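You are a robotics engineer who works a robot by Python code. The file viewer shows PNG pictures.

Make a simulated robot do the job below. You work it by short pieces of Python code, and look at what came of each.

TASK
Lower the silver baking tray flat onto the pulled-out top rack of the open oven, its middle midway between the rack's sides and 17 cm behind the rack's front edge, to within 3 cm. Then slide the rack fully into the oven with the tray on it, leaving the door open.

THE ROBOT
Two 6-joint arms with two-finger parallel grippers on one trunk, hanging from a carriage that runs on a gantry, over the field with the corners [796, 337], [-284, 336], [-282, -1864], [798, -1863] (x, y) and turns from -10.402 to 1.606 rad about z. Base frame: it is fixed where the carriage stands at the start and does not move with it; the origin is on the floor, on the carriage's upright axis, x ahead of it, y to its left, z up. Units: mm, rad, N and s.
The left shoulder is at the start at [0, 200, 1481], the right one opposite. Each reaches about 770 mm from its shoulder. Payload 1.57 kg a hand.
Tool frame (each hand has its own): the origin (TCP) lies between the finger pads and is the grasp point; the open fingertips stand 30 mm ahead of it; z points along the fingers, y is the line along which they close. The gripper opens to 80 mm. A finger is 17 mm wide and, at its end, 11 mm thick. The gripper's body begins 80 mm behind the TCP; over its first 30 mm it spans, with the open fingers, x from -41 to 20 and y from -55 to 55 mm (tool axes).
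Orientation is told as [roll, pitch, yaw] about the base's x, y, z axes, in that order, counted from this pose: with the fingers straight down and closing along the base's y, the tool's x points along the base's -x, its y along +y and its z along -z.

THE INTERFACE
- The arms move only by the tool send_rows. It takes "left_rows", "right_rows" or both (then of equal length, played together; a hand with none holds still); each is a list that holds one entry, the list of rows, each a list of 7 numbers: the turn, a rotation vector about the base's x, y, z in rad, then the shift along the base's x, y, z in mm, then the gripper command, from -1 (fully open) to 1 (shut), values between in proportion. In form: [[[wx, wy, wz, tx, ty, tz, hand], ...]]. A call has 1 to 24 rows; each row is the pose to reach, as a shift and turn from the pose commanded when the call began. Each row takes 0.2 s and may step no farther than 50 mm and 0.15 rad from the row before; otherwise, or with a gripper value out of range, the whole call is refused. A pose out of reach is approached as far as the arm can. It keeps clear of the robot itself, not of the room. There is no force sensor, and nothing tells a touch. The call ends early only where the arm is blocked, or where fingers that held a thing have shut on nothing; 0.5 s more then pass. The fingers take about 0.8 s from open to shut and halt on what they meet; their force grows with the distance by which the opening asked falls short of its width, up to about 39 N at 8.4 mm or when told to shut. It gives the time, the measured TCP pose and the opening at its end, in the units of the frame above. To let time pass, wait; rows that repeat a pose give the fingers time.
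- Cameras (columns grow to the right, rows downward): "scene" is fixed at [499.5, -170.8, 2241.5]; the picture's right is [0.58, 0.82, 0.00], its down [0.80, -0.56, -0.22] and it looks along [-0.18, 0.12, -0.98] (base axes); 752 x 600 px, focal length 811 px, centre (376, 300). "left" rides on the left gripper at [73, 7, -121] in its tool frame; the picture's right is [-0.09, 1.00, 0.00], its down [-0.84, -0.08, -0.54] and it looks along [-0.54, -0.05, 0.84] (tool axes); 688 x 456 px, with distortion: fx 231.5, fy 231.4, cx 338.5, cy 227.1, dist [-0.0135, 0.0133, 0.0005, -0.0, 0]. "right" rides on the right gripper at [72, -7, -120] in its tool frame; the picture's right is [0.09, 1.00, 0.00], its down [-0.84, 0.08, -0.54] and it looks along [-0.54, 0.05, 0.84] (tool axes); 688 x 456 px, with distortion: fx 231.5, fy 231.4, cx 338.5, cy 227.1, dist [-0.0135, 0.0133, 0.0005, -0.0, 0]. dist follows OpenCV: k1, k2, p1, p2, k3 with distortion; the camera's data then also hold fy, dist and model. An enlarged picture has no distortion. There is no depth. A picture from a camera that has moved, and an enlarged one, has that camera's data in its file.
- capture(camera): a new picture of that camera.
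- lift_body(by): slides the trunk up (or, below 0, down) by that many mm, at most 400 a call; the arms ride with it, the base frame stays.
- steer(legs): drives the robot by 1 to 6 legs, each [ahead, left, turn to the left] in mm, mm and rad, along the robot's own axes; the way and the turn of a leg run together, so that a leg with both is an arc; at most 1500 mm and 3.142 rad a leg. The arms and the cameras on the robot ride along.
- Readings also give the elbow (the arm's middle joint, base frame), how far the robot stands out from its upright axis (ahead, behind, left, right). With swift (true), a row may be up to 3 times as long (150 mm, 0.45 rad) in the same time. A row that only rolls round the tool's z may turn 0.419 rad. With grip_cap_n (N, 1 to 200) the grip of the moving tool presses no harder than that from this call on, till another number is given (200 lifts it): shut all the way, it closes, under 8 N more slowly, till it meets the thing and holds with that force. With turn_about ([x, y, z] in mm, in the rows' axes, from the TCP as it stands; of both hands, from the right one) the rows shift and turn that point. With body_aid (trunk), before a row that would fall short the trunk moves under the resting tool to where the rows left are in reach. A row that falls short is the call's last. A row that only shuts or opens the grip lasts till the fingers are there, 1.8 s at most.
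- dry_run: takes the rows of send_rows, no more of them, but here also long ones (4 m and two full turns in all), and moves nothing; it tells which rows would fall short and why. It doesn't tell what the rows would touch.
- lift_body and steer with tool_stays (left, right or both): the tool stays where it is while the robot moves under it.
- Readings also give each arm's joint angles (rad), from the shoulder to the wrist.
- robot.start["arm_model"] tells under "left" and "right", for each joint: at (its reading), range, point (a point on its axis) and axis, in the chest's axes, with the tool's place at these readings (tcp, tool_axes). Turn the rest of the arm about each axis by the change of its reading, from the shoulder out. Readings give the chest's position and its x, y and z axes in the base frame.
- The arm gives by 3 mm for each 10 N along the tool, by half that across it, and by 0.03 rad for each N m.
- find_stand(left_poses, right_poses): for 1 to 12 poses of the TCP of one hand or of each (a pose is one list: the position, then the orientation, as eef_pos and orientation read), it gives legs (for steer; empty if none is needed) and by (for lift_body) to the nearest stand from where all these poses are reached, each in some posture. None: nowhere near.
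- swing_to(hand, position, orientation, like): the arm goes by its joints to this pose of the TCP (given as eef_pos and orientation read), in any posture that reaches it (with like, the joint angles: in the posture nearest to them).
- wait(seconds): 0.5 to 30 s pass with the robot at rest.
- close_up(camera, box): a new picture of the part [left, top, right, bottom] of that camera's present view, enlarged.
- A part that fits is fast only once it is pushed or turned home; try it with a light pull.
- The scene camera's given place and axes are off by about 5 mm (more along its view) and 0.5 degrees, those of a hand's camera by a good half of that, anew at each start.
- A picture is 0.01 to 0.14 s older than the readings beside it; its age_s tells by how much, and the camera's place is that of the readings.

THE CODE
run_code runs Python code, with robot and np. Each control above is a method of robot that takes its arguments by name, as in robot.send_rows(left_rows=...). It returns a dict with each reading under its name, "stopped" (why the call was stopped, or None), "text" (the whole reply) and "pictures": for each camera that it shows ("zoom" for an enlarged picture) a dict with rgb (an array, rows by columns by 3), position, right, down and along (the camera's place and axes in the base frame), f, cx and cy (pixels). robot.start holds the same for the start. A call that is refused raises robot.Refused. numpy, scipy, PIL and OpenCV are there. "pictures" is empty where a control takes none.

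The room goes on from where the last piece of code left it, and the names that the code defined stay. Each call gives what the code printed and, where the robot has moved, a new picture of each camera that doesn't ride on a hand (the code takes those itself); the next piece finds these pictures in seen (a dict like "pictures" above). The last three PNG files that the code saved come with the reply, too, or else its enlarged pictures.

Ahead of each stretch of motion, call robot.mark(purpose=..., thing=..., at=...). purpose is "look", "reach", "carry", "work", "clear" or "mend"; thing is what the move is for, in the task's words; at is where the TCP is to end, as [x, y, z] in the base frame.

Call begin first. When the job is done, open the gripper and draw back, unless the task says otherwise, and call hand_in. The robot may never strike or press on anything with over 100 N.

Request:
begin()

```text
The code runs in /workdir/runs/start0.
clock: 0.0
left_eef_pos: [519.7, 199.9, 1089.8]
left_orientation: [0.001, -1.0, 0.0]
left_opening: 79.9
left_joint angles: [0.0, 0.202, 0.0, 1.599, 0.0, -0.801, 0.0]
left_elbow: [96.1, 201.0, 1191.1]
right_eef_pos: [520.5, -200.1, 1121.7]
right_orientation: [0.0, -1.0, -0.002]
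right_opening: 80.0
right_joint angles: [0.0, 0.218, 0.0, 1.71, 0.0, -0.929, 0.0]
right_elbow: [98.8, -198.7, 1191.3]
trunk travel left (down, up): [-560.0, 76.0]
robot x, y, heading: [-0.4, -0.9, 0.004]
stands out: [549.0, 94.0, 263.0, 263.0]
chest position: [-0.4, -0.3, 1480.9]
chest axes: [[1.0, 0.0, 0.0], [0.0, 1.0, 0.0], [0.0, 0.0, 1.0]]
at 0 s; pictures: scene
```

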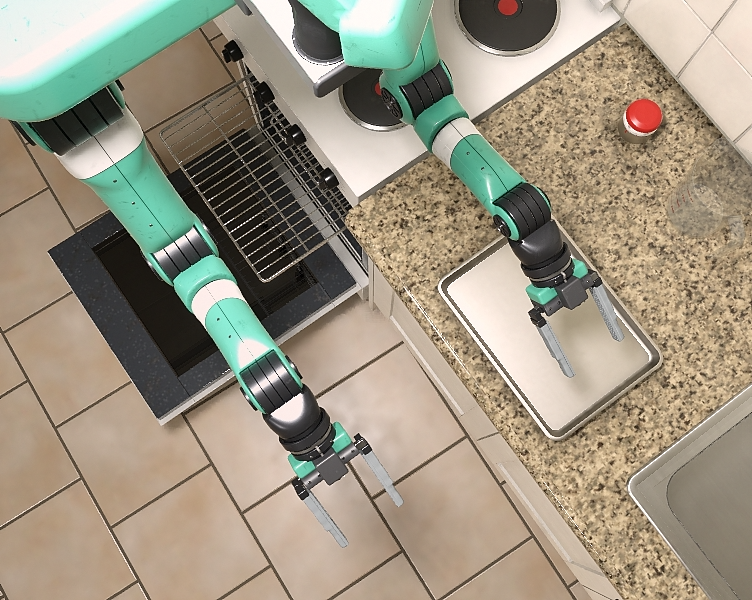

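```python
from PIL import Image
import pprint
s=robot.start
print(s.keys())
pprint.pprint(s['arm_model'])
print(s['text'])
P={}
for c in ['scene','left','right']:
    r=robot.capture(camera=c)
    p=r['pictures'][c]; P[c]=p
    print({k:v for k,v in p.items() if k!='rgb'})
    im=Image.fromarray(p['rgb']); im.resize((im.width*2,im.height*2),Image.LANCZOS).save(f'{c}0.png')
```

```text
dict_keys(['stopped', 'text', 'clock', 'left_eef_pos', 'left_orientation', 'left_opening', 'left_joint angles', 'left_elbow', 'right_eef_pos', 'right_orientation', 'right_opening', 'right_joint angles', 'right_elbow', 'trunk travel left (down, up)', 'robot x, y, heading', 'stands out', 'chest position', 'chest axes', 'pictures', 'arm_model'])
{'left': {'at': [0.0, 0.20246, 0.0, 1.59802, -0.00017, -0.80023, 0.0],
          'axis': [[0.0, 0.0, 1.0],
                   [-0.0001, -1.0, 0.0],
                   [0.0, 0.0, 0.0],
                   [-0.0001, -1.0, 0.0],
                   [-0.9737, 0.0, -0.2276],
                   [0.0, -1.0, -0.0001],
                   [-0.8415, 0.0, 0.5402]],
          'point': [[0.0, 199.6, 95.2],
                    [0.0, 199.6, 0.0],
                    [18.3, 199.6, -89.0],
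                    [93.6, 199.6, -290.0],
                    [174.5, 199.6, -305.4],
                    [330.2, 199.6, -269.0],
                    [389.1, 199.6, -306.8]],
          'range': [[-1.8675, 1.8675],
                    [-1.15192, 2.16421],
                    [0.0, 0.0],
                    [0.03491, 2.56563],
                    [-2.86234, 2.86234],
                    [-0.95993, 2.00713],
                    [-3.00197, 3.00197]],
          'slides': [False, False, False, False, False, False, False],
          'tcp': [519.5, 199.6, -390.5],
          'tool_axes': [[-0.5402, 0.0, -0.8415],
                        [0.0, 1.0, 0.0001],
                        [0.8415, 0.0, -0.5402]]},
 'right': {'at': [0.0, 0.21799, 0.0, 1.70972, 0.00017, -0.92782, -0.00017],
           'axis': [[0.0, 0.0, -1.0],
                    [-0.0001, -1.0, 0.0],
                    [0.0, 0.0, 0.0],
                    [-0.0001, -1.0, 0.0],
                    [0.9369, -0.0001, 0.3495],
                    [0.0, -1.0, -0.0001],
                    [0.8415, 0.0001, -0.5403]],
           'point': [[0.0, -199.6, 95.2],
                     [0.0, -199.6, 0.0],
                     [19.7, -199.6, -88.7],
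                     [98.1, -199.6, -288.5],
                     [180.3, -199.6, -293.5],
                     [330.1, -199.6, -237.6],
                     [389.0, -199.6, -275.5]],
           'range': [[-1.8675, 1.8675],
                     [-1.15192, 2.16421],
                     [0.0, 0.0],
                     [0.03491, 2.56563],
                     [-2.86234, 2.86234],
                     [-0.95993, 2.00713],
                     [-3.00197, 3.00197]],
           'slides': [False, False, False, False, False, False, False],
           'tcp': [519.4, -199.6, -359.2],
           'tool_axes': [[-0.5403, -0.0001, -0.8415],
                         [-0.0001, 1.0, -0.0001],
                         [0.8415, 0.0001, -0.5403]]}}
clock: 0.0
left_eef_pos: [519.7, 199.9, 1089.8]
left_orientation: [0.001, -1.0, 0.0]
left_opening: 79.9
left_joint angles: [0.0, 0.202, 0.0, 1.599, 0.0, -0.801, 0.0]
left_elbow: [96.1, 201.0, 1191.1]
right_eef_pos: [520.5, -200.1, 1121.7]
right_orientation: [0.0, -1.0, -0.002]
right_opening: 80.0
right_joint angles: [0.0, 0.218, 0.0, 1.71, 0.0, -0.929, 0.0]
right_elbow: [98.8, -198.7, 1191.3]
trunk travel left (down, up): [-560.0, 76.0]
robot x, y, heading: [-0.4, -0.9, 0.004]
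stands out: [549.0, 94.0, 263.0, 263.0]
chest position: [-0.4, -0.3, 1480.9]
chest axes: [[1.0, 0.0, 0.0], [0.0, 1.0, 0.0], [0.0, 0.0, 1.0]]
{'position': array([ 499.5, -170.8, 2241.5]), 'right': array([0.5752, 0.818 , 0.    ]), 'down': array([ 0.7988, -0.5616, -0.2158]), 'along': array([-0.1766,  0.1241, -0.9764]), 'f': 810.9, 'cx': 376.0, 'cy': 300.0, 'age_s': 0.039}
{'position': array([ 378.7,  207.8, 1094.4]), 'right': array([0.05  , 0.9957, 0.0781]), 'down': array([-0.003 , -0.0781,  0.997 ]), 'along': array([ 9.988e-01, -5.000e-02, -9.000e-04]), 'f': 231.5, 'cx': 338.5, 'cy': 227.1, 'fy': 231.4, 'dist': array([-0.0135,  0.0133,  0.0005, -0.    ,  0.    ]), 'model': 'radial', 'age_s': 0.03}
{'position': array([ 380.8, -206.9, 1126.4]), 'right': array([-0.0495,  0.9957, -0.0771]), 'down': array([-0.0056,  0.077 ,  0.997 ]), 'along': array([0.9987, 0.0497, 0.0018]), 'f': 231.5, 'cx': 338.5, 'cy': 227.1, 'fy': 231.4, 'dist': array([-0.0135,  0.0133,  0.0005, -0.    ,  0.    ]), 'model': 'radial', 'age_s': 0.04}
at 0 s; pictures: scene0.png, left0.png, right0.png
```

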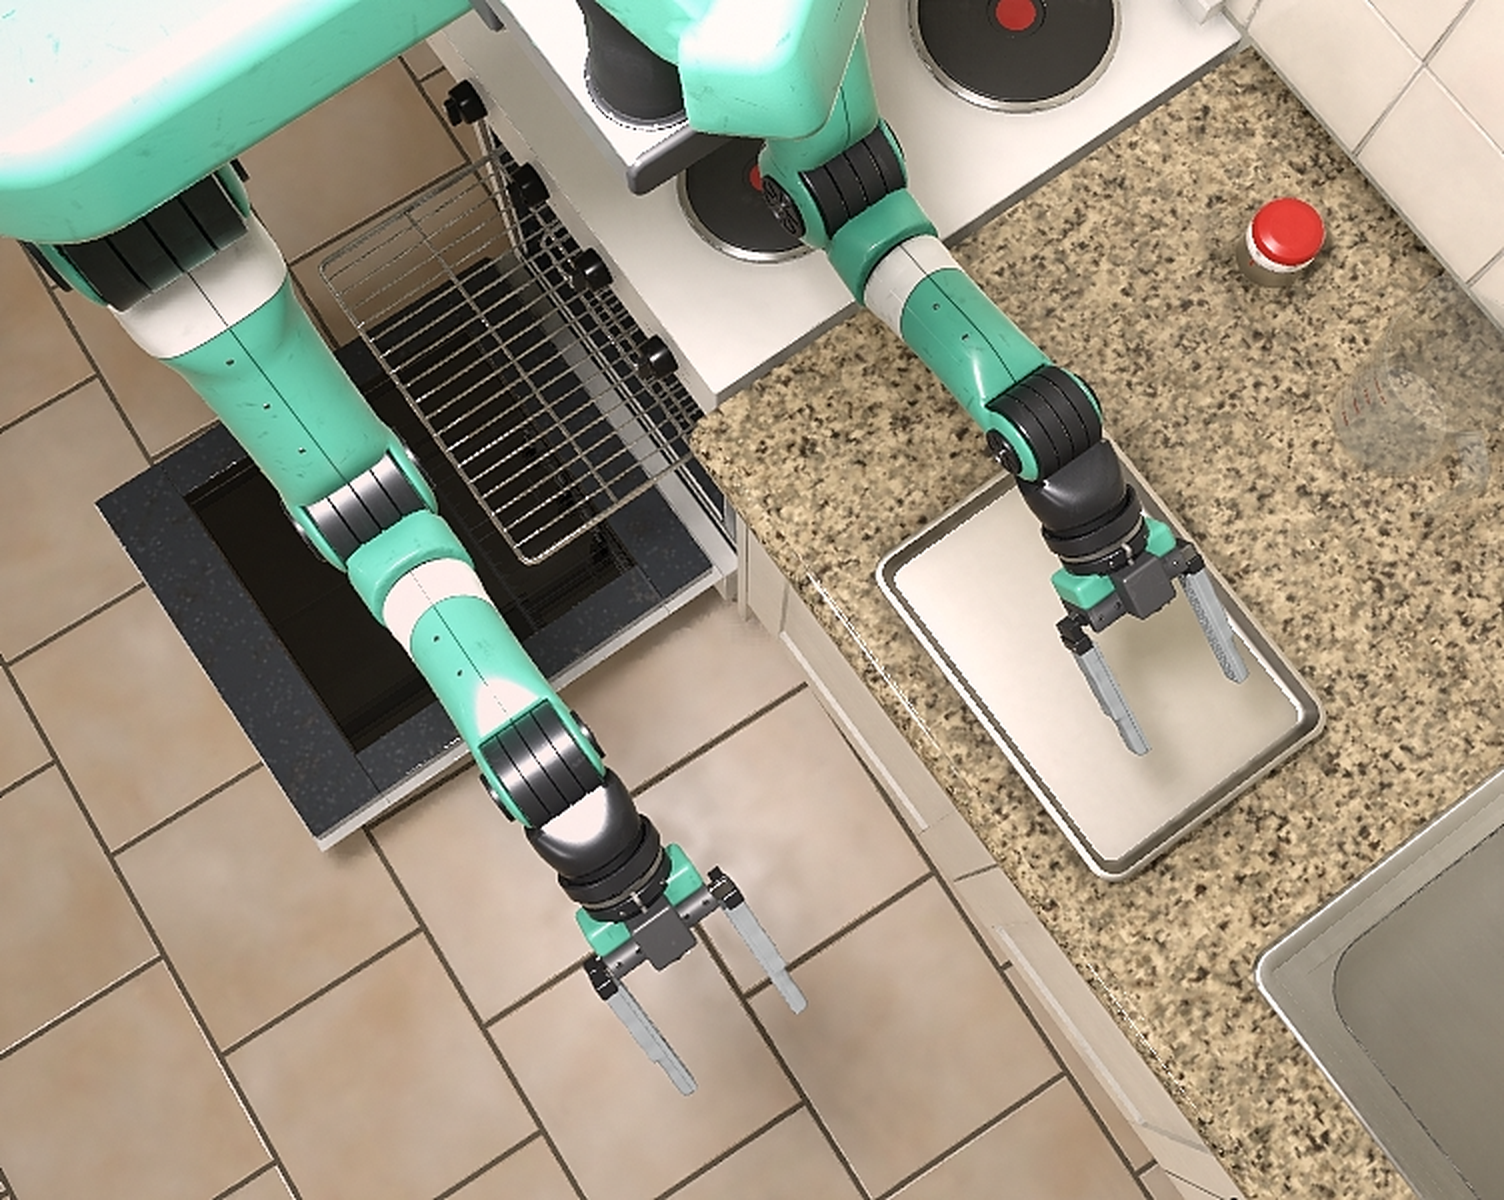

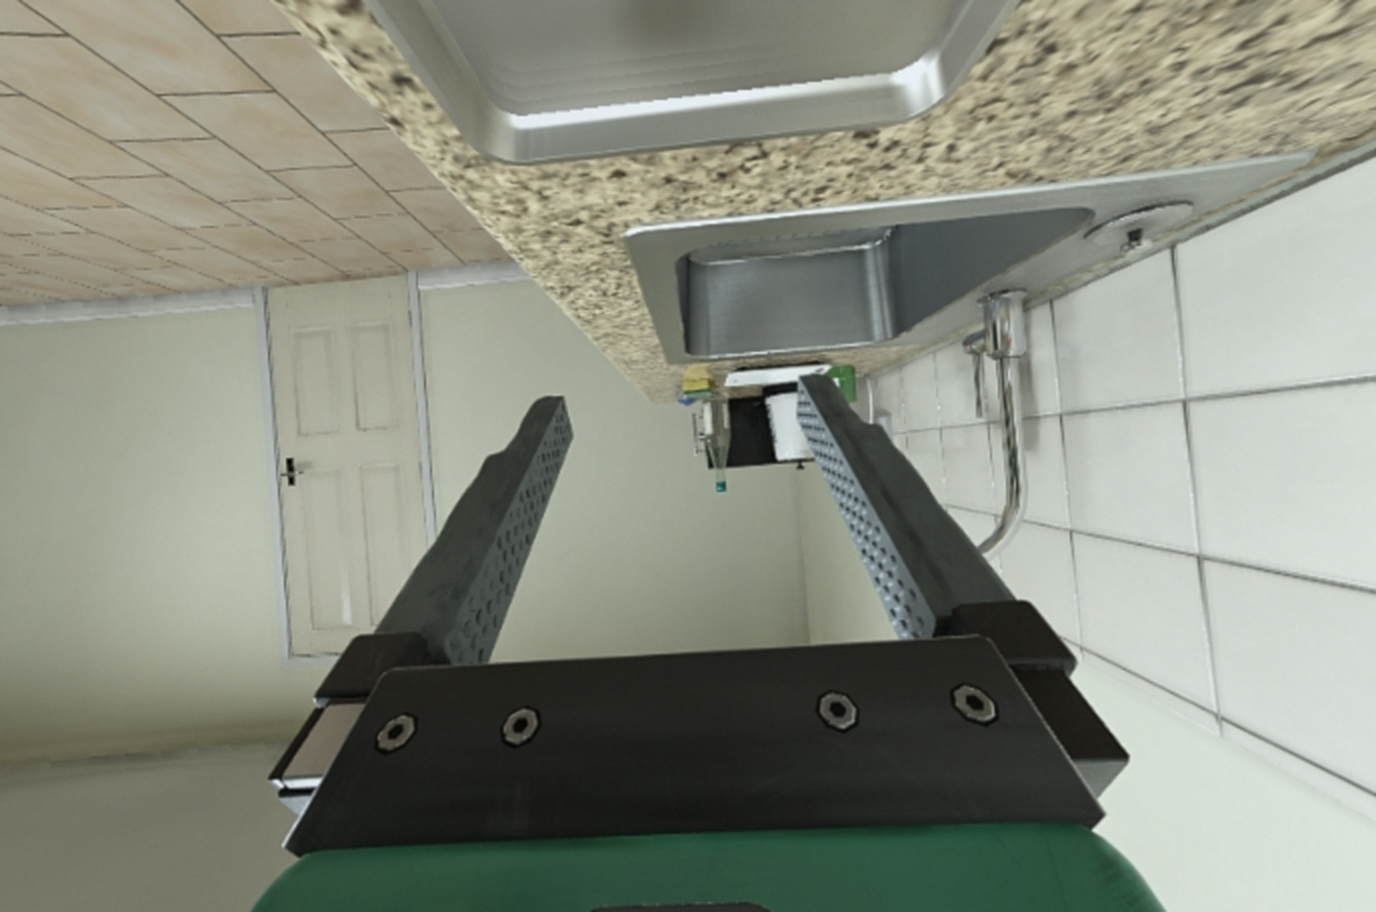

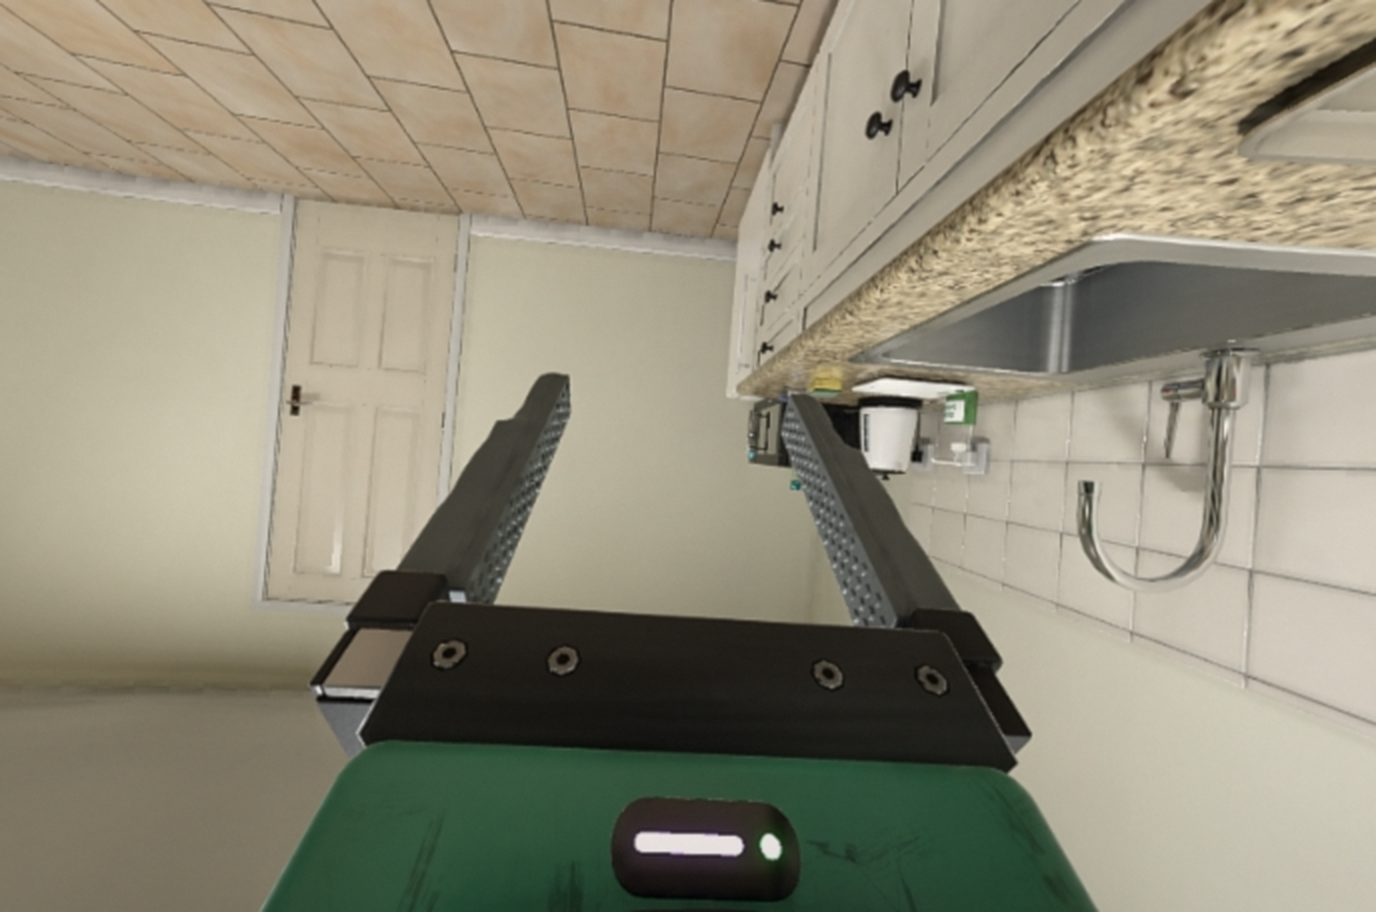

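```python
import cv2
from scipy.spatial.transform import Rotation as Rot
def ray(p,u,v):
    if 'dist' in p and p.get('dist') is not None:
        K=np.array([[p['f'],0,p['cx']],[0,p.get('fy',p['f']),p['cy']],[0,0,1]])
        x,y=cv2.undistortPoints(np.array([[[u,v]]],float),K,np.array(p['dist'],float))[0,0]
    else:
        x=(u-p['cx'])/p['f']; y=(v-p['cy'])/p.get('fy',p['f'])
    d=np.array(p['right'])*x+np.array(p['down'])*y+np.array(p['along'])
    return np.array(p['position'],float), d/np.linalg.norm(d)
def onz(p,u,v,z):
    o,d=ray(p,u,v); return o+d*(z-o[2])/d[2]
def onax(p,u,v,ax,val):
    o,d=ray(p,u,v); return o+d*(val-o[ax])/d[ax]
def tri(*obs):
    A=np.zeros((3,3));b=np.zeros(3);R=[]
    for p,u,v in obs:
        o,d=ray(p,u,v);M=np.eye(3)-np.outer(d,d);A+=M;b+=M@o;R.append((o,M))
    X=np.linalg.solve(A,b)
    return X.round(1),[round(float(np.linalg.norm(M@(X-o))),1) for o,M in R]
def proj(p,X):
    X=np.atleast_2d(X)-np.array(p['position'])
    c=np.stack([X@np.array(p['right']),X@np.array(p['down']),X@np.array(p['along'])],1)
    if p.get('dist') is not None:
        K=np.array([[p['f'],0,p['cx']],[0,p.get('fy',p['f']),p['cy']],[0,0,1]])
        return cv2.projectPoints(c,np.zeros(3),np.zeros(3),K,np.array(p['dist'],float))[0][:,0]
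    return np.stack([c[:,0]/c[:,2]*p['f']+p['cx'],c[:,1]/c[:,2]*p.get('fy',p['f'])+p['cy']],1)
def zoom(cam,box,name=None):
    p=robot.close_up(camera=cam,box=box)['pictures']['zoom']
    if name: Image.fromarray(p['rgb']).save(name)
    return p
np.set_printoptions(suppress=True,precision=3)
print('sink corner',tri((P['scene'],1256/2,972/2),(P['left'],626/2,232/2),(P['right'],1095/2,237/2)))
print('tray corner',tri((P['scene'],1112/2,880/2),(P['left'],497/2,162/2),(P['right'],1240/2,152/2)))
print('tray corner2',tri((P['scene'],1326/2,718/2),(P['left'],925/2,118/2)))
Z1=zoom('scene',[420,200,690,450],'z1.png')
Z2=zoom('scene',[140,20,400,300],'z2.png')
Z3=zoom('right',[568,0,688,100],'z3.png')
for z in (Z1,Z2,Z3): print(z['rgb'].shape,{k:v for k,v in z.items() if k!='rgb'})
```

```text
sink corner (array([747.1, 154.7, 914.1]), [7.9, 7.8, 9.4])
tray corner (array([621.1, 104.3, 932.2]), [8.5, 7.5, 7.0])
tray corner2 (array([609.9, 324. , 939.4]), [5.4, 5.4])
(600, 752, 3) {'position': array([ 499.5, -170.8, 2241.5]), 'right': array([0.575, 0.818, 0.   ]), 'down': array([ 0.799, -0.562, -0.216]), 'along': array([-0.177,  0.124, -0.976]), 'f': 1946.3, 'cx': -53.6, 'cy': 240.0, 'age_s': 0.039}
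(600, 752, 3) {'position': array([ 499.5, -170.8, 2241.5]), 'right': array([0.575, 0.818, 0.   ]), 'down': array([ 0.799, -0.562, -0.216]), 'along': array([-0.177,  0.124, -0.976]), 'f': 1737.7, 'cx': 603.1, 'cy': 600.0, 'age_s': 0.039}
(452, 688, 3) {'position': array([ 380.8, -206.9, 1126.4]), 'right': array([-0.05 ,  0.996, -0.077]), 'down': array([-0.006,  0.077,  0.997]), 'along': array([0.999, 0.05 , 0.002]), 'f': 1040.4, 'cx': -891.6, 'cy': 1001.7, 'age_s': 0.04}
at 0 s; pictures: z1.png, z2.png, z3.png
```

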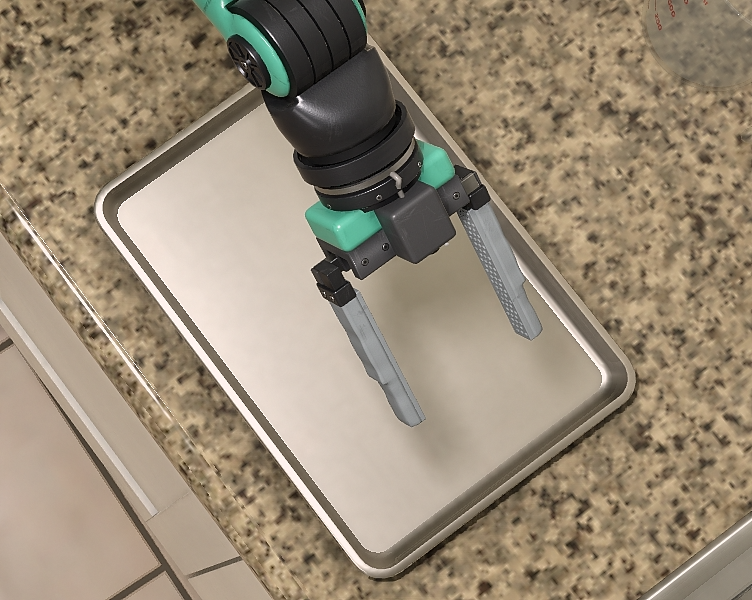

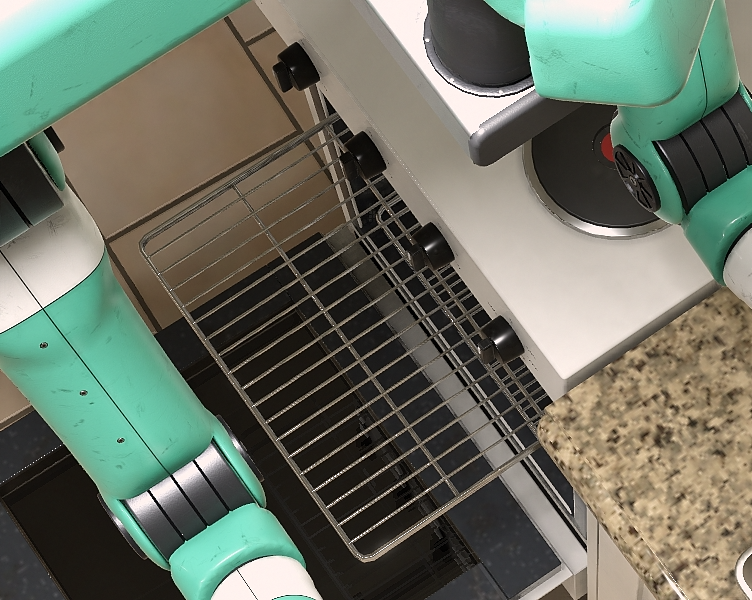

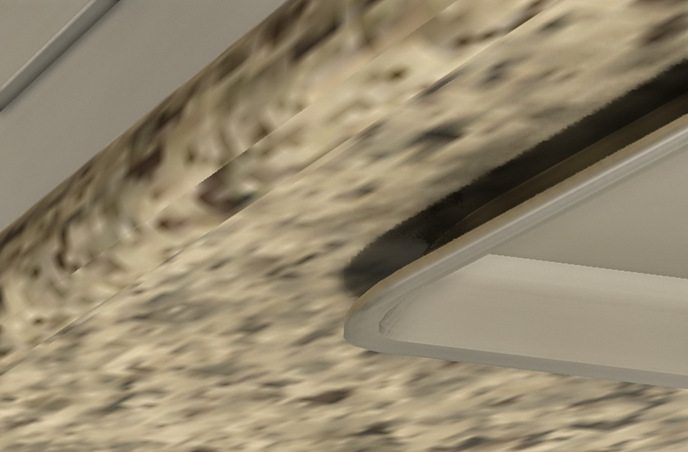

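```python
R0=np.diag([-1.,1,-1])
def Rof(o): return Rot.from_euler('xyz',o).as_matrix()@R0
def oof(R): return Rot.from_matrix(R@R0.T).as_euler('xyz')
print(Rof(s['left_orientation']))
def draw(p,pts,name,sc=2,lines=None):
    im=cv2.resize(p['rgb'],None,fx=sc,fy=sc,interpolation=cv2.INTER_CUBIC).copy()
    if len(pts):
      for q in proj(p,np.array(pts,float)):
        cv2.circle(im,(int(round((q[0]+.5)*sc-.5)),int(round((q[1]+.5)*sc-.5))),2,(255,0,0),-1)
    for L in (lines or []):
        L=np.array(L,float)
        for a,b in zip(L[:-1],L[1:]):
            q=proj(p,np.linspace(a,b,30))
            cv2.polylines(im,[np.round((q+.5)*sc-.5).astype(np.int32)],False,(255,0,0),1)
    Image.fromarray(im).save(name)
for h,box in (('left',[520,270,660,390]),('right',[290,440,430,560])):
    R=Rof(s[h+'_orientation']);t=np.array(s[h+'_eef_pos'])
    pts=[t+R@np.array([x,y,30]) for x in(-8.5,8.5) for y in (-51,-40,40,51)]
    z=zoom('scene',box); draw(z,pts,f'f{h}.png',1); print(z['f'],z['cx'],z['cy']); print(proj(z,pts))
    P['f'+h]=z
for uv in [(88,203),(372,588),(644,385)]:
    print('tray',onz(Z1,*uv,935))
for z in (500,550,600,650,700,750):
    print(z,[onz(Z2,*uv,z) for uv in [(135,240),(360,565),(233,183),(458,498),(540,447),(338,115)]])
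print('counter corner',onz(Z2,540,420,910),'stove',onz(Z2,565,385,920),onz(P['scene'],1250/2,42/2,920))
print('door',[[onz(P['scene'],u/2,v/2,z) for u,v in [(96,502),(316,838),(712,568),(485,258)]] for z in (200,300,400)])
```

```text
[[-0.54  -0.001  0.841]
 [-0.     1.     0.001]
 [-0.841  0.001 -0.54 ]]
4054.7 -694.0 150.0
[[317.199 536.378]
 [347.301 514.406]
 [564.127 356.146]
 [593.656 334.594]
 [285.68  516.666]
 [315.421 495.007]
 [529.674 338.98 ]
 [558.856 317.729]]
4054.7 456.0 -700.0
[[319.188 532.426]
 [353.044 507.852]
 [596.736 330.967]
 [629.9   306.895]
 [301.691 499.219]
 [335.088 475.034]
 [575.518 300.926]
 [608.242 277.229]]
tray [298.025  90.27  935.   ]
tray [617.931  89.936 935.   ]
tray [616.76  323.445 935.   ]
500 [array([-429.546, -133.239,  500.   ]), array([  10.119, -133.221,  500.   ]), array([-424.912,  -11.365,  500.   ]), array([  8.857, -10.406, 500.   ]), array([ 12.34 ,  90.851, 500.   ]), array([-426.784,  125.833,  500.   ])]
550 [array([-402.873, -134.318,  550.   ]), array([  24.169, -134.3  ,  550.   ]), array([-398.371,  -15.943,  550.   ]), array([ 22.944, -15.011, 550.   ]), array([ 26.326,  83.338, 550.   ]), array([-400.19 ,  117.316,  550.   ])]
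600 [array([-376.199, -135.396,  600.   ]), array([  38.22 , -135.379,  600.   ]), array([-371.83,  -20.52,  600.  ]), array([ 37.031, -19.616, 600.   ]), array([ 40.313,  75.826, 600.   ]), array([-373.595,  108.8  ,  600.   ])]
650 [array([-349.525, -136.474,  650.   ]), array([  52.27 , -136.458,  650.   ]), array([-345.29 ,  -25.098,  650.   ]), array([ 51.117, -24.221, 650.   ]), array([ 54.3  ,  68.314, 650.   ]), array([-347.001,  100.283,  650.   ])]
700 [array([-322.851, -137.553,  700.   ]), array([  66.321, -137.537,  700.   ]), array([-318.749,  -29.675,  700.   ]), array([ 65.204, -28.826, 700.   ]), array([ 68.287,  60.802, 700.   ]), array([-320.406,   91.766,  700.   ])]
750 [array([-296.178, -138.631,  750.   ]), array([  80.371, -138.616,  750.   ]), array([-292.208,  -34.253,  750.   ]), array([ 79.291, -33.431, 750.   ]), array([ 82.274,  53.29 , 750.   ]), array([-293.812,   83.25 ,  750.   ])]
counter corner [108.4    42.132 910.   ] stove [ 98.688  73.615 920.   ] [ 96.946 661.965 920.   ]
door [[array([-470.074, -537.065,  200.   ]), array([  66.094, -531.732,  200.   ]), array([ 65.749,  70.713, 200.   ]), array([-464.885,   65.742,  200.   ])], [array([-422.581, -519.124,  300.   ]), array([  87.324, -514.052,  300.   ]), array([ 86.996,  58.882, 300.   ]), array([-417.646,   54.155,  300.   ])], [array([-375.088, -501.183,  400.   ]), array([ 108.554, -496.372,  400.   ]), array([108.242,  47.052, 400.   ]), array([-370.407,   42.569,  400.   ])]]
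at 0 s; pictures: fleft.png, fright.png
```

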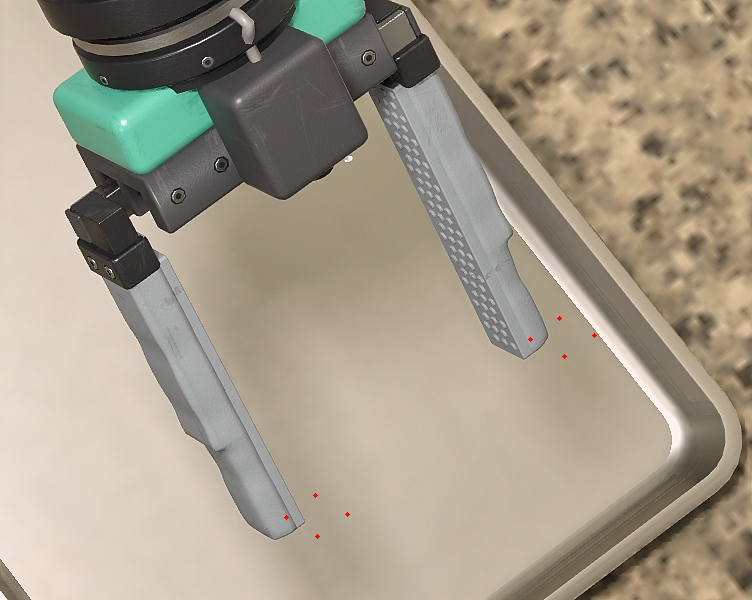

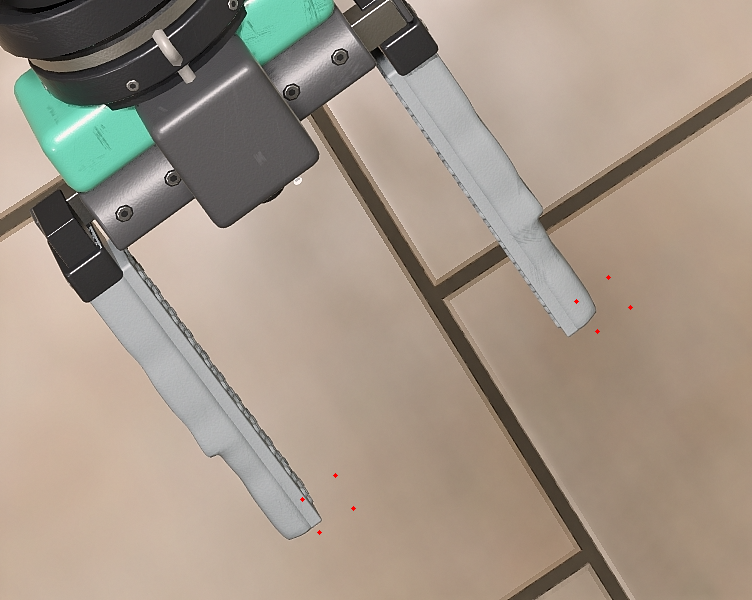

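```python
Z4=zoom('left',[200,20,320,100],'z1.png')
Z5=zoom('left',[400,0,520,80],'z2.png')
Z6=zoom('scene',[530,330,680,450],'z3.png')
for z in (Z4,Z5,Z6): print(z['rgb'].shape,{k:v for k,v in z.items() if k in('f','cx','cy')})
```

```text
(452, 688, 3) {'f': 1304.0, 'cx': 787.8, 'cy': 1171.2}
(452, 688, 3) {'f': 1306.6, 'cx': -342.6, 'cy': 1284.2}
(600, 752, 3) {'f': 4054.7, 'cx': -769.0, 'cy': -150.0}
at 0 s; pictures: z1.png, z2.png, z3.png
```

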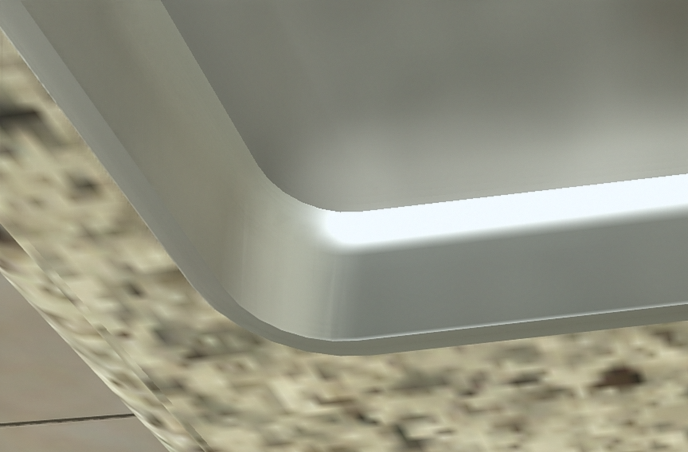

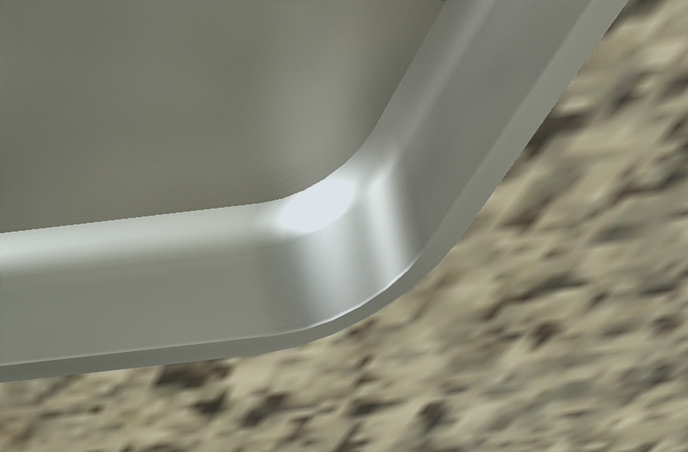

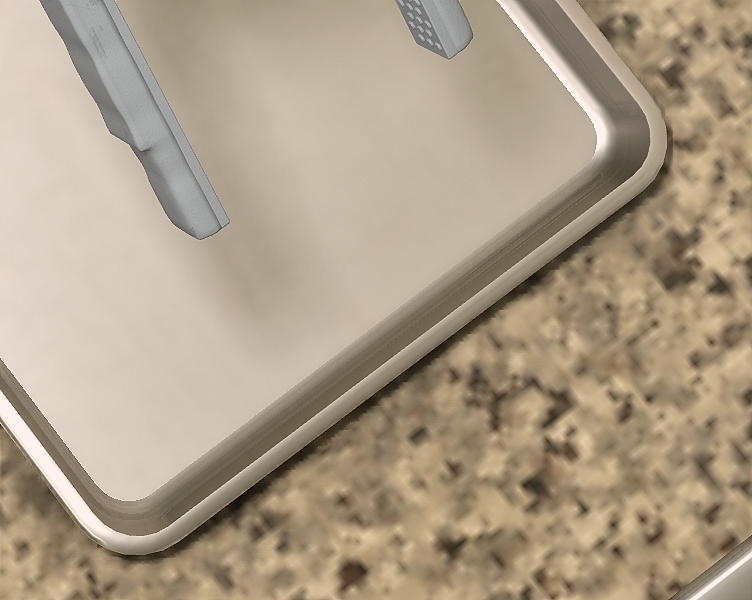

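```python
from scipy.optimize import least_squares
def corr(p,c):
    q=dict(p);Rm=Rot.from_rotvec(c[:3]).as_matrix()
    for k in('right','down','along'): q[k]=Rm@np.array(p[k])
    q['position']=np.array(p['position'])+c[3:6];return q
def tp(st,h,v): return np.array(st[h+'_eef_pos'])+Rof(st[h+'_orientation'])@np.array(v,float)
cal=[(P['fleft'],tp(s,'left',[-7.5,40,30]),(524,359)),(P['fleft'],tp(s,'left',[7.5,40,30]),(494,342)),(P['fleft'],tp(s,'left',[-7.5,-40,30]),(305,523)),
     (P['fright'],tp(s,'right',[-7.5,-40,30]),(321,521)),(P['fright'],tp(s,'right',[-7.5,40,30]),(569,336))]
def res(c):
    r=[(proj(corr(p,c),X)[0]-uv)/3 for p,X,uv in cal]
    return np.concatenate(r+[c[:3]/0.007,c[3:]/np.array([5,5,9])])
CS=least_squares(res,np.zeros(6),x_scale=[.01]*3+[5]*3).x;print(CS,res(CS))
def ortho(p,z,x0,x1,y0,y1,st=1.0):
    xs=np.arange(x0,x1,st);ys=np.arange(y1,y0,-st)
    X,Y=np.meshgrid(xs,ys);q=proj(p,np.stack([X.ravel(),Y.ravel(),np.full(X.size,z)],1)).astype(np.float32)
    return cv2.remap(p['rgb'],q[:,0].reshape(X.shape),q[:,1].reshape(X.shape),cv2.INTER_LINEAR)
Zs=corr(zoom('scene',[530,270,752,560]),CS)
for z in (900,905,910,915,920,925):
    out=[]
    for (x0,x1,y0,y1) in [(680,740,80,180),(680,740,200,320),(600,720,390,480),(600,720,480,560)]:
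        a=cv2.cvtColor(ortho(P['left'],z,x0,x1,y0,y1),cv2.COLOR_RGB2GRAY)
        b=cv2.cvtColor(ortho(Zs,z,x0-25,x1+25,y0-25,y1+25),cv2.COLOR_RGB2GRAY)
        m=cv2.matchTemplate(b,a,cv2.TM_CCOEFF_NORMED);_,v,_,l=cv2.minMaxLoc(m);out.append((l[0]-25,25-l[1],round(v,2)))
    a=cv2.cvtColor(ortho(P['right'],z,650,740,75,130),cv2.COLOR_RGB2GRAY)
    b=cv2.cvtColor(ortho(Zs,z,625,765,50,155),cv2.COLOR_RGB2GRAY)
    m=cv2.matchTemplate(b,a,cv2.TM_CCOEFF_NORMED);_,v,_,l=cv2.minMaxLoc(m);out.append(('R',l[0]-25,25-l[1],round(v,2)))
    print(z,out)
```

```text
[ 0.006 -0.002 -0.007  0.389  1.909  2.183] [-0.256  0.247 -0.329  0.928  1.222 -1.436  0.68  -0.965 -1.235  1.209
  0.844 -0.244 -1.01   0.078  0.382  0.243]
900 [(-22, 6, 0.74), (-23, -3, 0.67), (-20, -13, 0.23), (-25, -25, -0.18), ('R', -25, -15, 0.38)]
905 [(-15, 2, 0.84), (-15, -3, 0.77), (-14, -11, 0.35), (-25, -25, -0.2), ('R', -23, -10, 0.86)]
910 [(-7, -1, 0.92), (-8, -4, 0.88), (-7, -7, 0.44), (-25, 25, -0.13), ('R', -17, -4, 0.92)]
915 [(1, -4, 0.88), (1, -4, 0.81), (0, -4, 0.43), (-25, 25, -0.06), ('R', -11, 2, 0.92)]
920 [(10, -7, 0.8), (9, -4, 0.68), (7, 1, 0.4), (-25, 25, 0.01), ('R', -4, 9, 0.9)]
925 [(19, -10, 0.62), (18, -3, 0.57), (14, 5, 0.2), (21, 25, 0.08), ('R', 3, 16, 0.85)]
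at 0 s; pictures: 013_zoom.png
```

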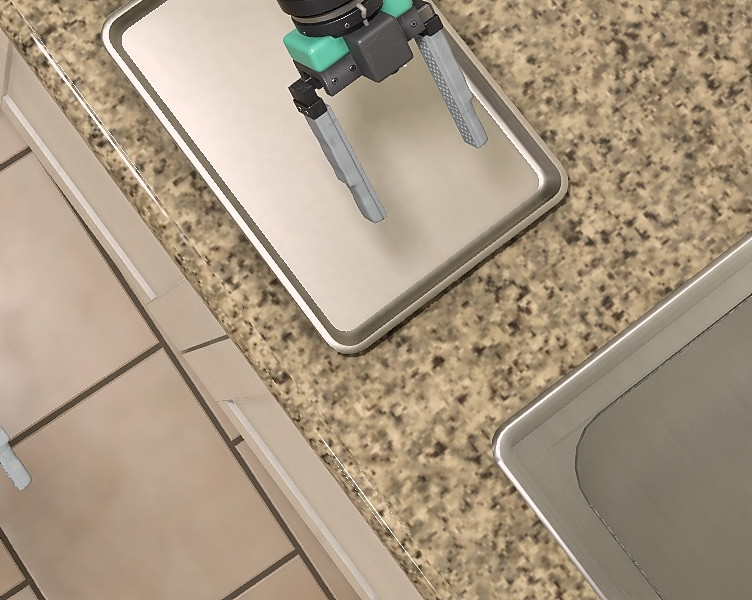

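```python
for h in ('left','right'):
    z=zoom(h,[250,150,430,260]);P['t'+h]=z
    pts=[tp(s,h,[x,y,30]) for x in(-7.5,7.5) for y in (-40,40)]
    draw(z,pts,f'f{h}.png',2);print(proj(z,pts)*2+.5)
```

```text
[[ 264.913  506.855]
 [1089.33   439.086]
 [ 229.736  366.427]
 [1094.812  291.681]]
[[ 250.574  431.078]
 [1082.05   499.19 ]
 [ 244.24   282.103]
 [1117.267  357.384]]
at 0 s; pictures: fleft.png, fright.png
```

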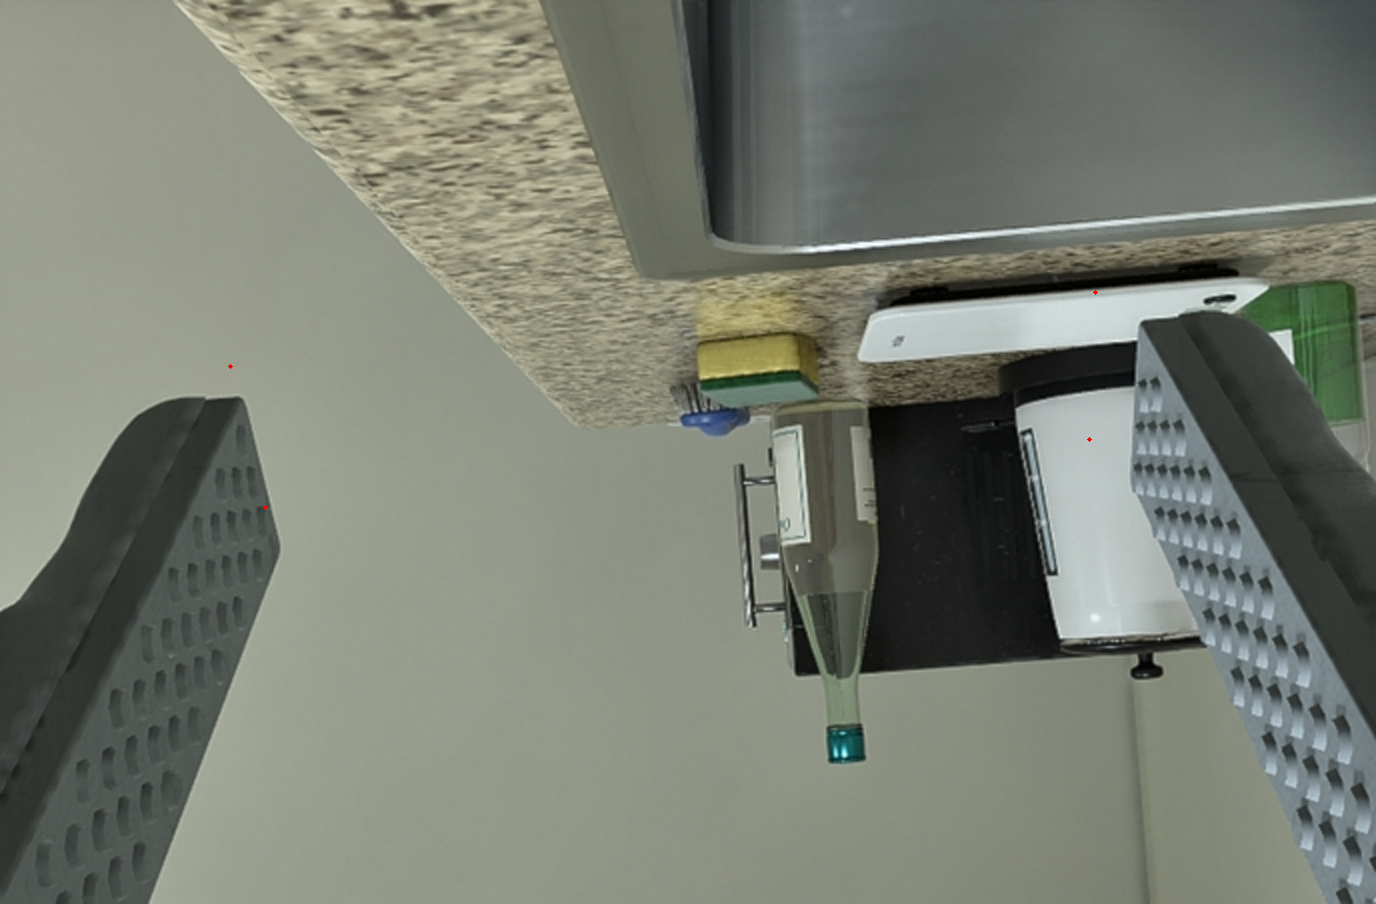

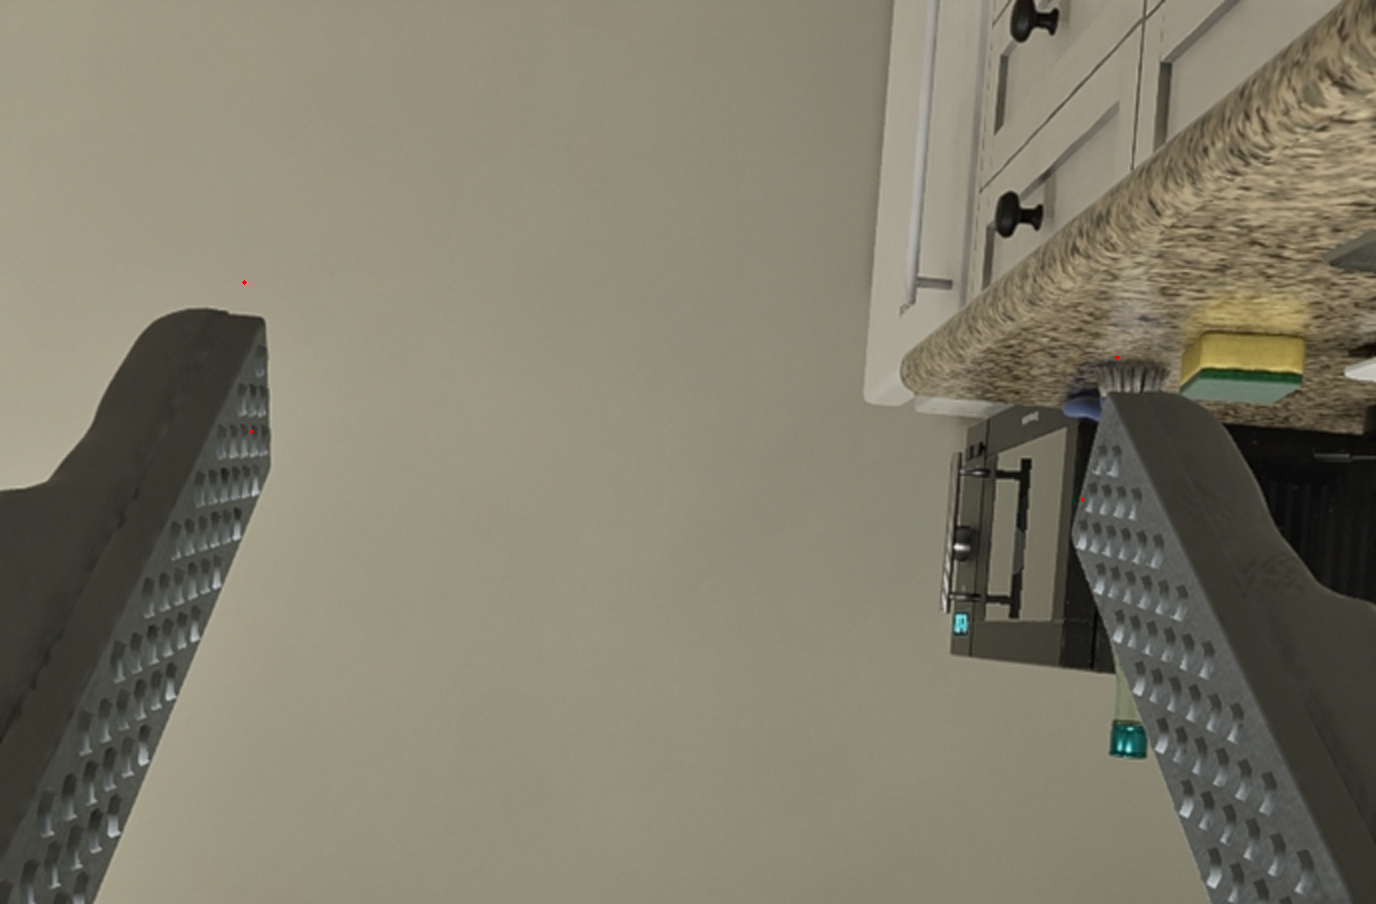

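```python
def hcorr(p,c):
    # correction given in the camera's own axes
    A=np.stack([p['right'],p['down'],p['along']],1)
    return corr(p,np.concatenate([A@c[:3],A@c[3:6]]))
def matches(pa,pb,z,cells,ca=None,cb=None,w=20,sr=25,th=0.75):
    out=[];qa=ca or pa;qb=cb or pb
    for (x,y) in cells:
        a=cv2.cvtColor(ortho(qa,z,x-w,x+w,y-w,y+w,.5),cv2.COLOR_RGB2GRAY)
        if (a==0).mean()>0.01: continue
        b=cv2.cvtColor(ortho(qb,z,x-w-sr,x+w+sr,y-w-sr,y+w+sr,.5),cv2.COLOR_RGB2GRAY)
        m=cv2.matchTemplate(b,a,cv2.TM_CCOEFF_NORMED);_,v,_,l=cv2.minMaxLoc(m)
        if v>th:
            d=np.array([l[0]*.5-sr,sr-l[1]*.5,0]);X=np.array([x,y,z],float)
            out.append((pa,proj(qa,X)[0],pb,proj(qb,X+d)[0],(x,y),d[:2],v))
    return out
Zs0=zoom('scene',[530,270,752,560])
ML=matches(P['left'],Zs0,912,[(x,y) for x in (690,725) for y in range(90,440,40)]+[(620,400),(650,400)],cb=Zs)
MR=matches(P['right'],Zs0,912,[(670,95),(700,95),(730,95),(700,130),(730,130),(700,170),(725,200)],cb=Zs)
for m in ML+MR: print(m[4:],end=';')
tips={'left':[(280,550),(1131,480),(242,398),(1141,321)],'right':[(270,467),(1072,537),(264,318),(1108,392)]}
far=[((846,762),(1128,756))] # bottle cap top in zooms
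def res2(v):
    cs=v[:6];cl=v[6:12];cr=v[12:18];L=v[18];h=v[19];w=v[20];r=[]
    loc=[('left',-w,40),('left',w,40),('left',-w,-40),('right',-w,-40),('right',-w,40)]
    for (p,_,uv),(hh,x,y) in zip(cal,loc): r+=list((proj(corr(p,cs),tp(s,hh,[x,y,L]))[0]-uv)/4)
    for hh,c in(('left',cl),('right',cr)):
        pts=[tp(s,hh,[x,y,L]) for x in(-w,w) for y in (-40,40)]
        r+=list(((proj(hcorr(P['t'+hh],c),pts)*2+.5-np.array(tips[hh]))/4).ravel())
    for M,c in((ML,cl),(MR,cr)):
        for pa,ua,pb,ub,*_ in M: r+=list((onz(hcorr(pa,c),*ua,h)-onz(corr(pb,cs),*ub,h))[:2]/1.5)
    r+=list(cs[:3]/.007)+list(cs[3:]/np.array([5,5,9]))
    for c in(cl,cr): r+=list(c[:3]/.005)+list(c[3:]/np.array([2.5,2.5,4]))
    r+=[(L-29)/3,(w-8)/1]
    return np.array(r)
v0=np.zeros(21);v0[18:]=[29,912,8]
sol=least_squares(res2,v0,x_scale=([.01]*3+[5]*3)*3+[1,1,1],loss='soft_l1');V=sol.x
print();print(V[:6],V[6:12],V[12:18],V[18:],np.abs(sol.fun).max(),sol.fun.std())
print(np.sqrt(np.diag(np.linalg.inv(sol.jac.T@sol.jac))))
CS,CL,CR=V[:6],V[6:12],V[12:18]
z4=hcorr(Z4,CL);z5=hcorr(Z5,CL);z6=corr(Z6,CS);z1=corr(Z1,CS)
for z in (912,915,930,935,940):
    print(z,'floor edge',onz(z4,500,196,z),onz(z5,150,216,z),onz(z6,200,456,z),onz(z6,560,190,z))
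    print(z,'rim in',onz(z4,500,324,z),onz(z5,150,347,z),onz(z6,400,357,z))
    print(z,'rim out',onz(z4,500,341,z),onz(z5,150,365,z),onz(z6,410,372,z))
```

```text
((690, 90), array([-3.5, -1.5]), 0.9464330077171326);((690, 130), array([-3.5, -2. ]), 0.9493570327758789);((690, 170), array([-4. , -2.5]), 0.9640219807624817);((690, 210), array([-4., -3.]), 0.9508647322654724);((690, 250), array([-4. , -3.5]), 0.959252655506134);((690, 290), array([-4., -4.]), 0.9282658100128174);((690, 330), array([-4.5, -4.5]), 0.9597686529159546);((690, 370), array([-4.5, -5. ]), 0.9473139047622681);((690, 410), array([-5. , -5.5]), 0.9503750801086426);((725, 90), array([-4. , -1.5]), 0.9404248595237732);((725, 130), array([-4., -2.]), 0.9469413757324219);((725, 210), array([-4., -3.]), 0.7586855292320251);((725, 250), array([-4.5, -3.5]), 0.8456124067306519);((725, 290), array([-5., -4.]), 0.8627314567565918);((725, 330), array([-5. , -4.5]), 0.7934703826904297);((725, 370), array([-5., -5.]), 0.8451090455055237);((725, 410), array([-5. , -5.5]), 0.8144953846931458);((620, 400), array([-3.5, -5.5]), 0.9641999006271362);((650, 400), array([-4. , -5.5]), 0.9551019072532654);((670, 95), array([-14.5,  -1.5]), 0.9402824640274048);((700, 95), array([-14.5,  -1.5]), 0.9403040409088135);((730, 95), array([-14.5,  -1. ]), 0.9165526032447815);((700, 130), array([-15. ,  -1.5]), 0.9235491752624512);((730, 130), array([-15. ,  -1.5]), 0.9316588640213013);((700, 170), array([-15.,  -2.]), 0.9449359178543091);((725, 200), array([-15.5,  -2. ]), 0.8745906352996826);
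[ 0.004 -0.008 -0.009 -7.343  4.087  1.784] [ 0.005  0.001 -0.001 -2.736 -2.342  3.453] [ 0.003  0.011  0.    -2.343 -1.379 -7.155] [ 28.458 910.922   7.953] 2.1384667102951114 0.5892165965384131
[0.004 0.006 0.003 7.332 4.896 3.948 0.005 0.004 0.002 0.708 1.437 2.128
 0.005 0.004 0.002 0.76  1.432 2.13  2.334 1.761 0.16 ]
912 floor edge [613.078 155.619 912.   ] [612.893 293.546 912.   ] [611.485 149.604 912.   ] [612.549 301.052 912.   ]
912 rim in [646.866 146.364 912.   ] [646.306 304.323 912.   ] [624.492 223.101 912.   ]
912 rim out [652.11  144.927 912.   ] [651.667 306.052 912.   ] [630.209 222.679 912.   ]
915 floor edge [609.224 156.444 915.   ] [609.042 292.07  915.   ] [611.216 148.891 915.   ] [612.277 299.998 915.   ]
915 rim in [642.448 147.343 915.   ] [641.898 302.667 915.   ] [624.194 222.223 915.   ]
915 rim out [647.605 145.931 915.   ] [647.169 304.368 915.   ] [629.898 221.802 915.   ]
930 floor edge [589.952 160.57  930.   ] [589.786 284.692 930.   ] [609.871 145.327 930.   ] [610.921 294.728 930.   ]
930 rim in [620.358 152.241 930.   ] [619.855 294.391 930.   ] [622.703 217.831 930.   ]
930 rim out [625.078 150.948 930.   ] [624.68  295.947 930.   ] [628.342 217.414 930.   ]
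935 floor edge [583.529 161.945 935.   ] [583.367 282.233 935.   ] [609.423 144.139 935.   ] [610.469 292.971 935.   ]
935 rim in [612.995 153.874 935.   ] [612.507 291.632 935.   ] [622.206 216.367 935.   ]
935 rim out [617.569 152.621 935.   ] [617.183 293.14  935.   ] [627.824 215.952 935.   ]
940 floor edge [577.105 163.32  940.   ] [576.949 279.774 940.   ] [608.975 142.951 940.   ] [610.017 291.214 940.   ]
940 rim in [605.632 155.506 940.   ] [605.16  288.873 940.   ] [621.709 214.902 940.   ]
940 rim out [610.06  154.293 940.   ] [609.686 290.333 940.   ] [627.305 214.489 940.   ]
at 0 s; pictures: 016_zoom.png
```

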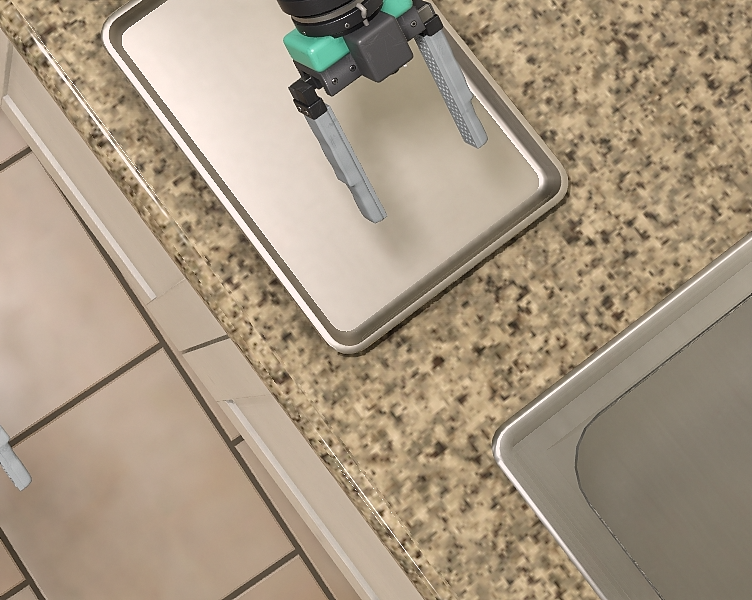

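```python
def grid(p,z,x0,x1,y0,y1,st,name,g=50):
    im=ortho(p,z,x0,x1,y0,y1,st).copy()
    ov=im.copy()
    for x in range(int(np.ceil(x0/g)*g),int(x1),g):
        u=int(round((x-x0)/st));cv2.line(ov,(u,0),(u,im.shape[0]),(0,255,255),1);cv2.putText(im,str(x),(u+2,12),0,.45,(255,0,0),1);cv2.putText(ov,str(x),(u+2,12),0,.45,(255,0,0),1)
    for y in range(int(np.ceil(y0/g)*g),int(y1),g):
        v=int(round((y1-y)/st));cv2.line(ov,(0,v),(im.shape[1],v),(0,255,255),1);cv2.putText(im,str(y),(2,v-2),0,.45,(255,0,0),1);cv2.putText(ov,str(y),(2,v-2),0,.45,(255,0,0),1)
    Image.fromarray(cv2.addWeighted(im,.65,ov,.35,0)).save(name)
grid(corr(Z1,CS),929,270,660,30,370,1/3,'g1.png')
grid(corr(P['scene'],CS),915,-450,750,-150,700,1,'g2.png')
grid(corr(Z2,CS),650,-420,140,-200,200,.5,'g3.png')
```

```text
at 0 s; pictures: g1.png, g2.png, g3.png
```

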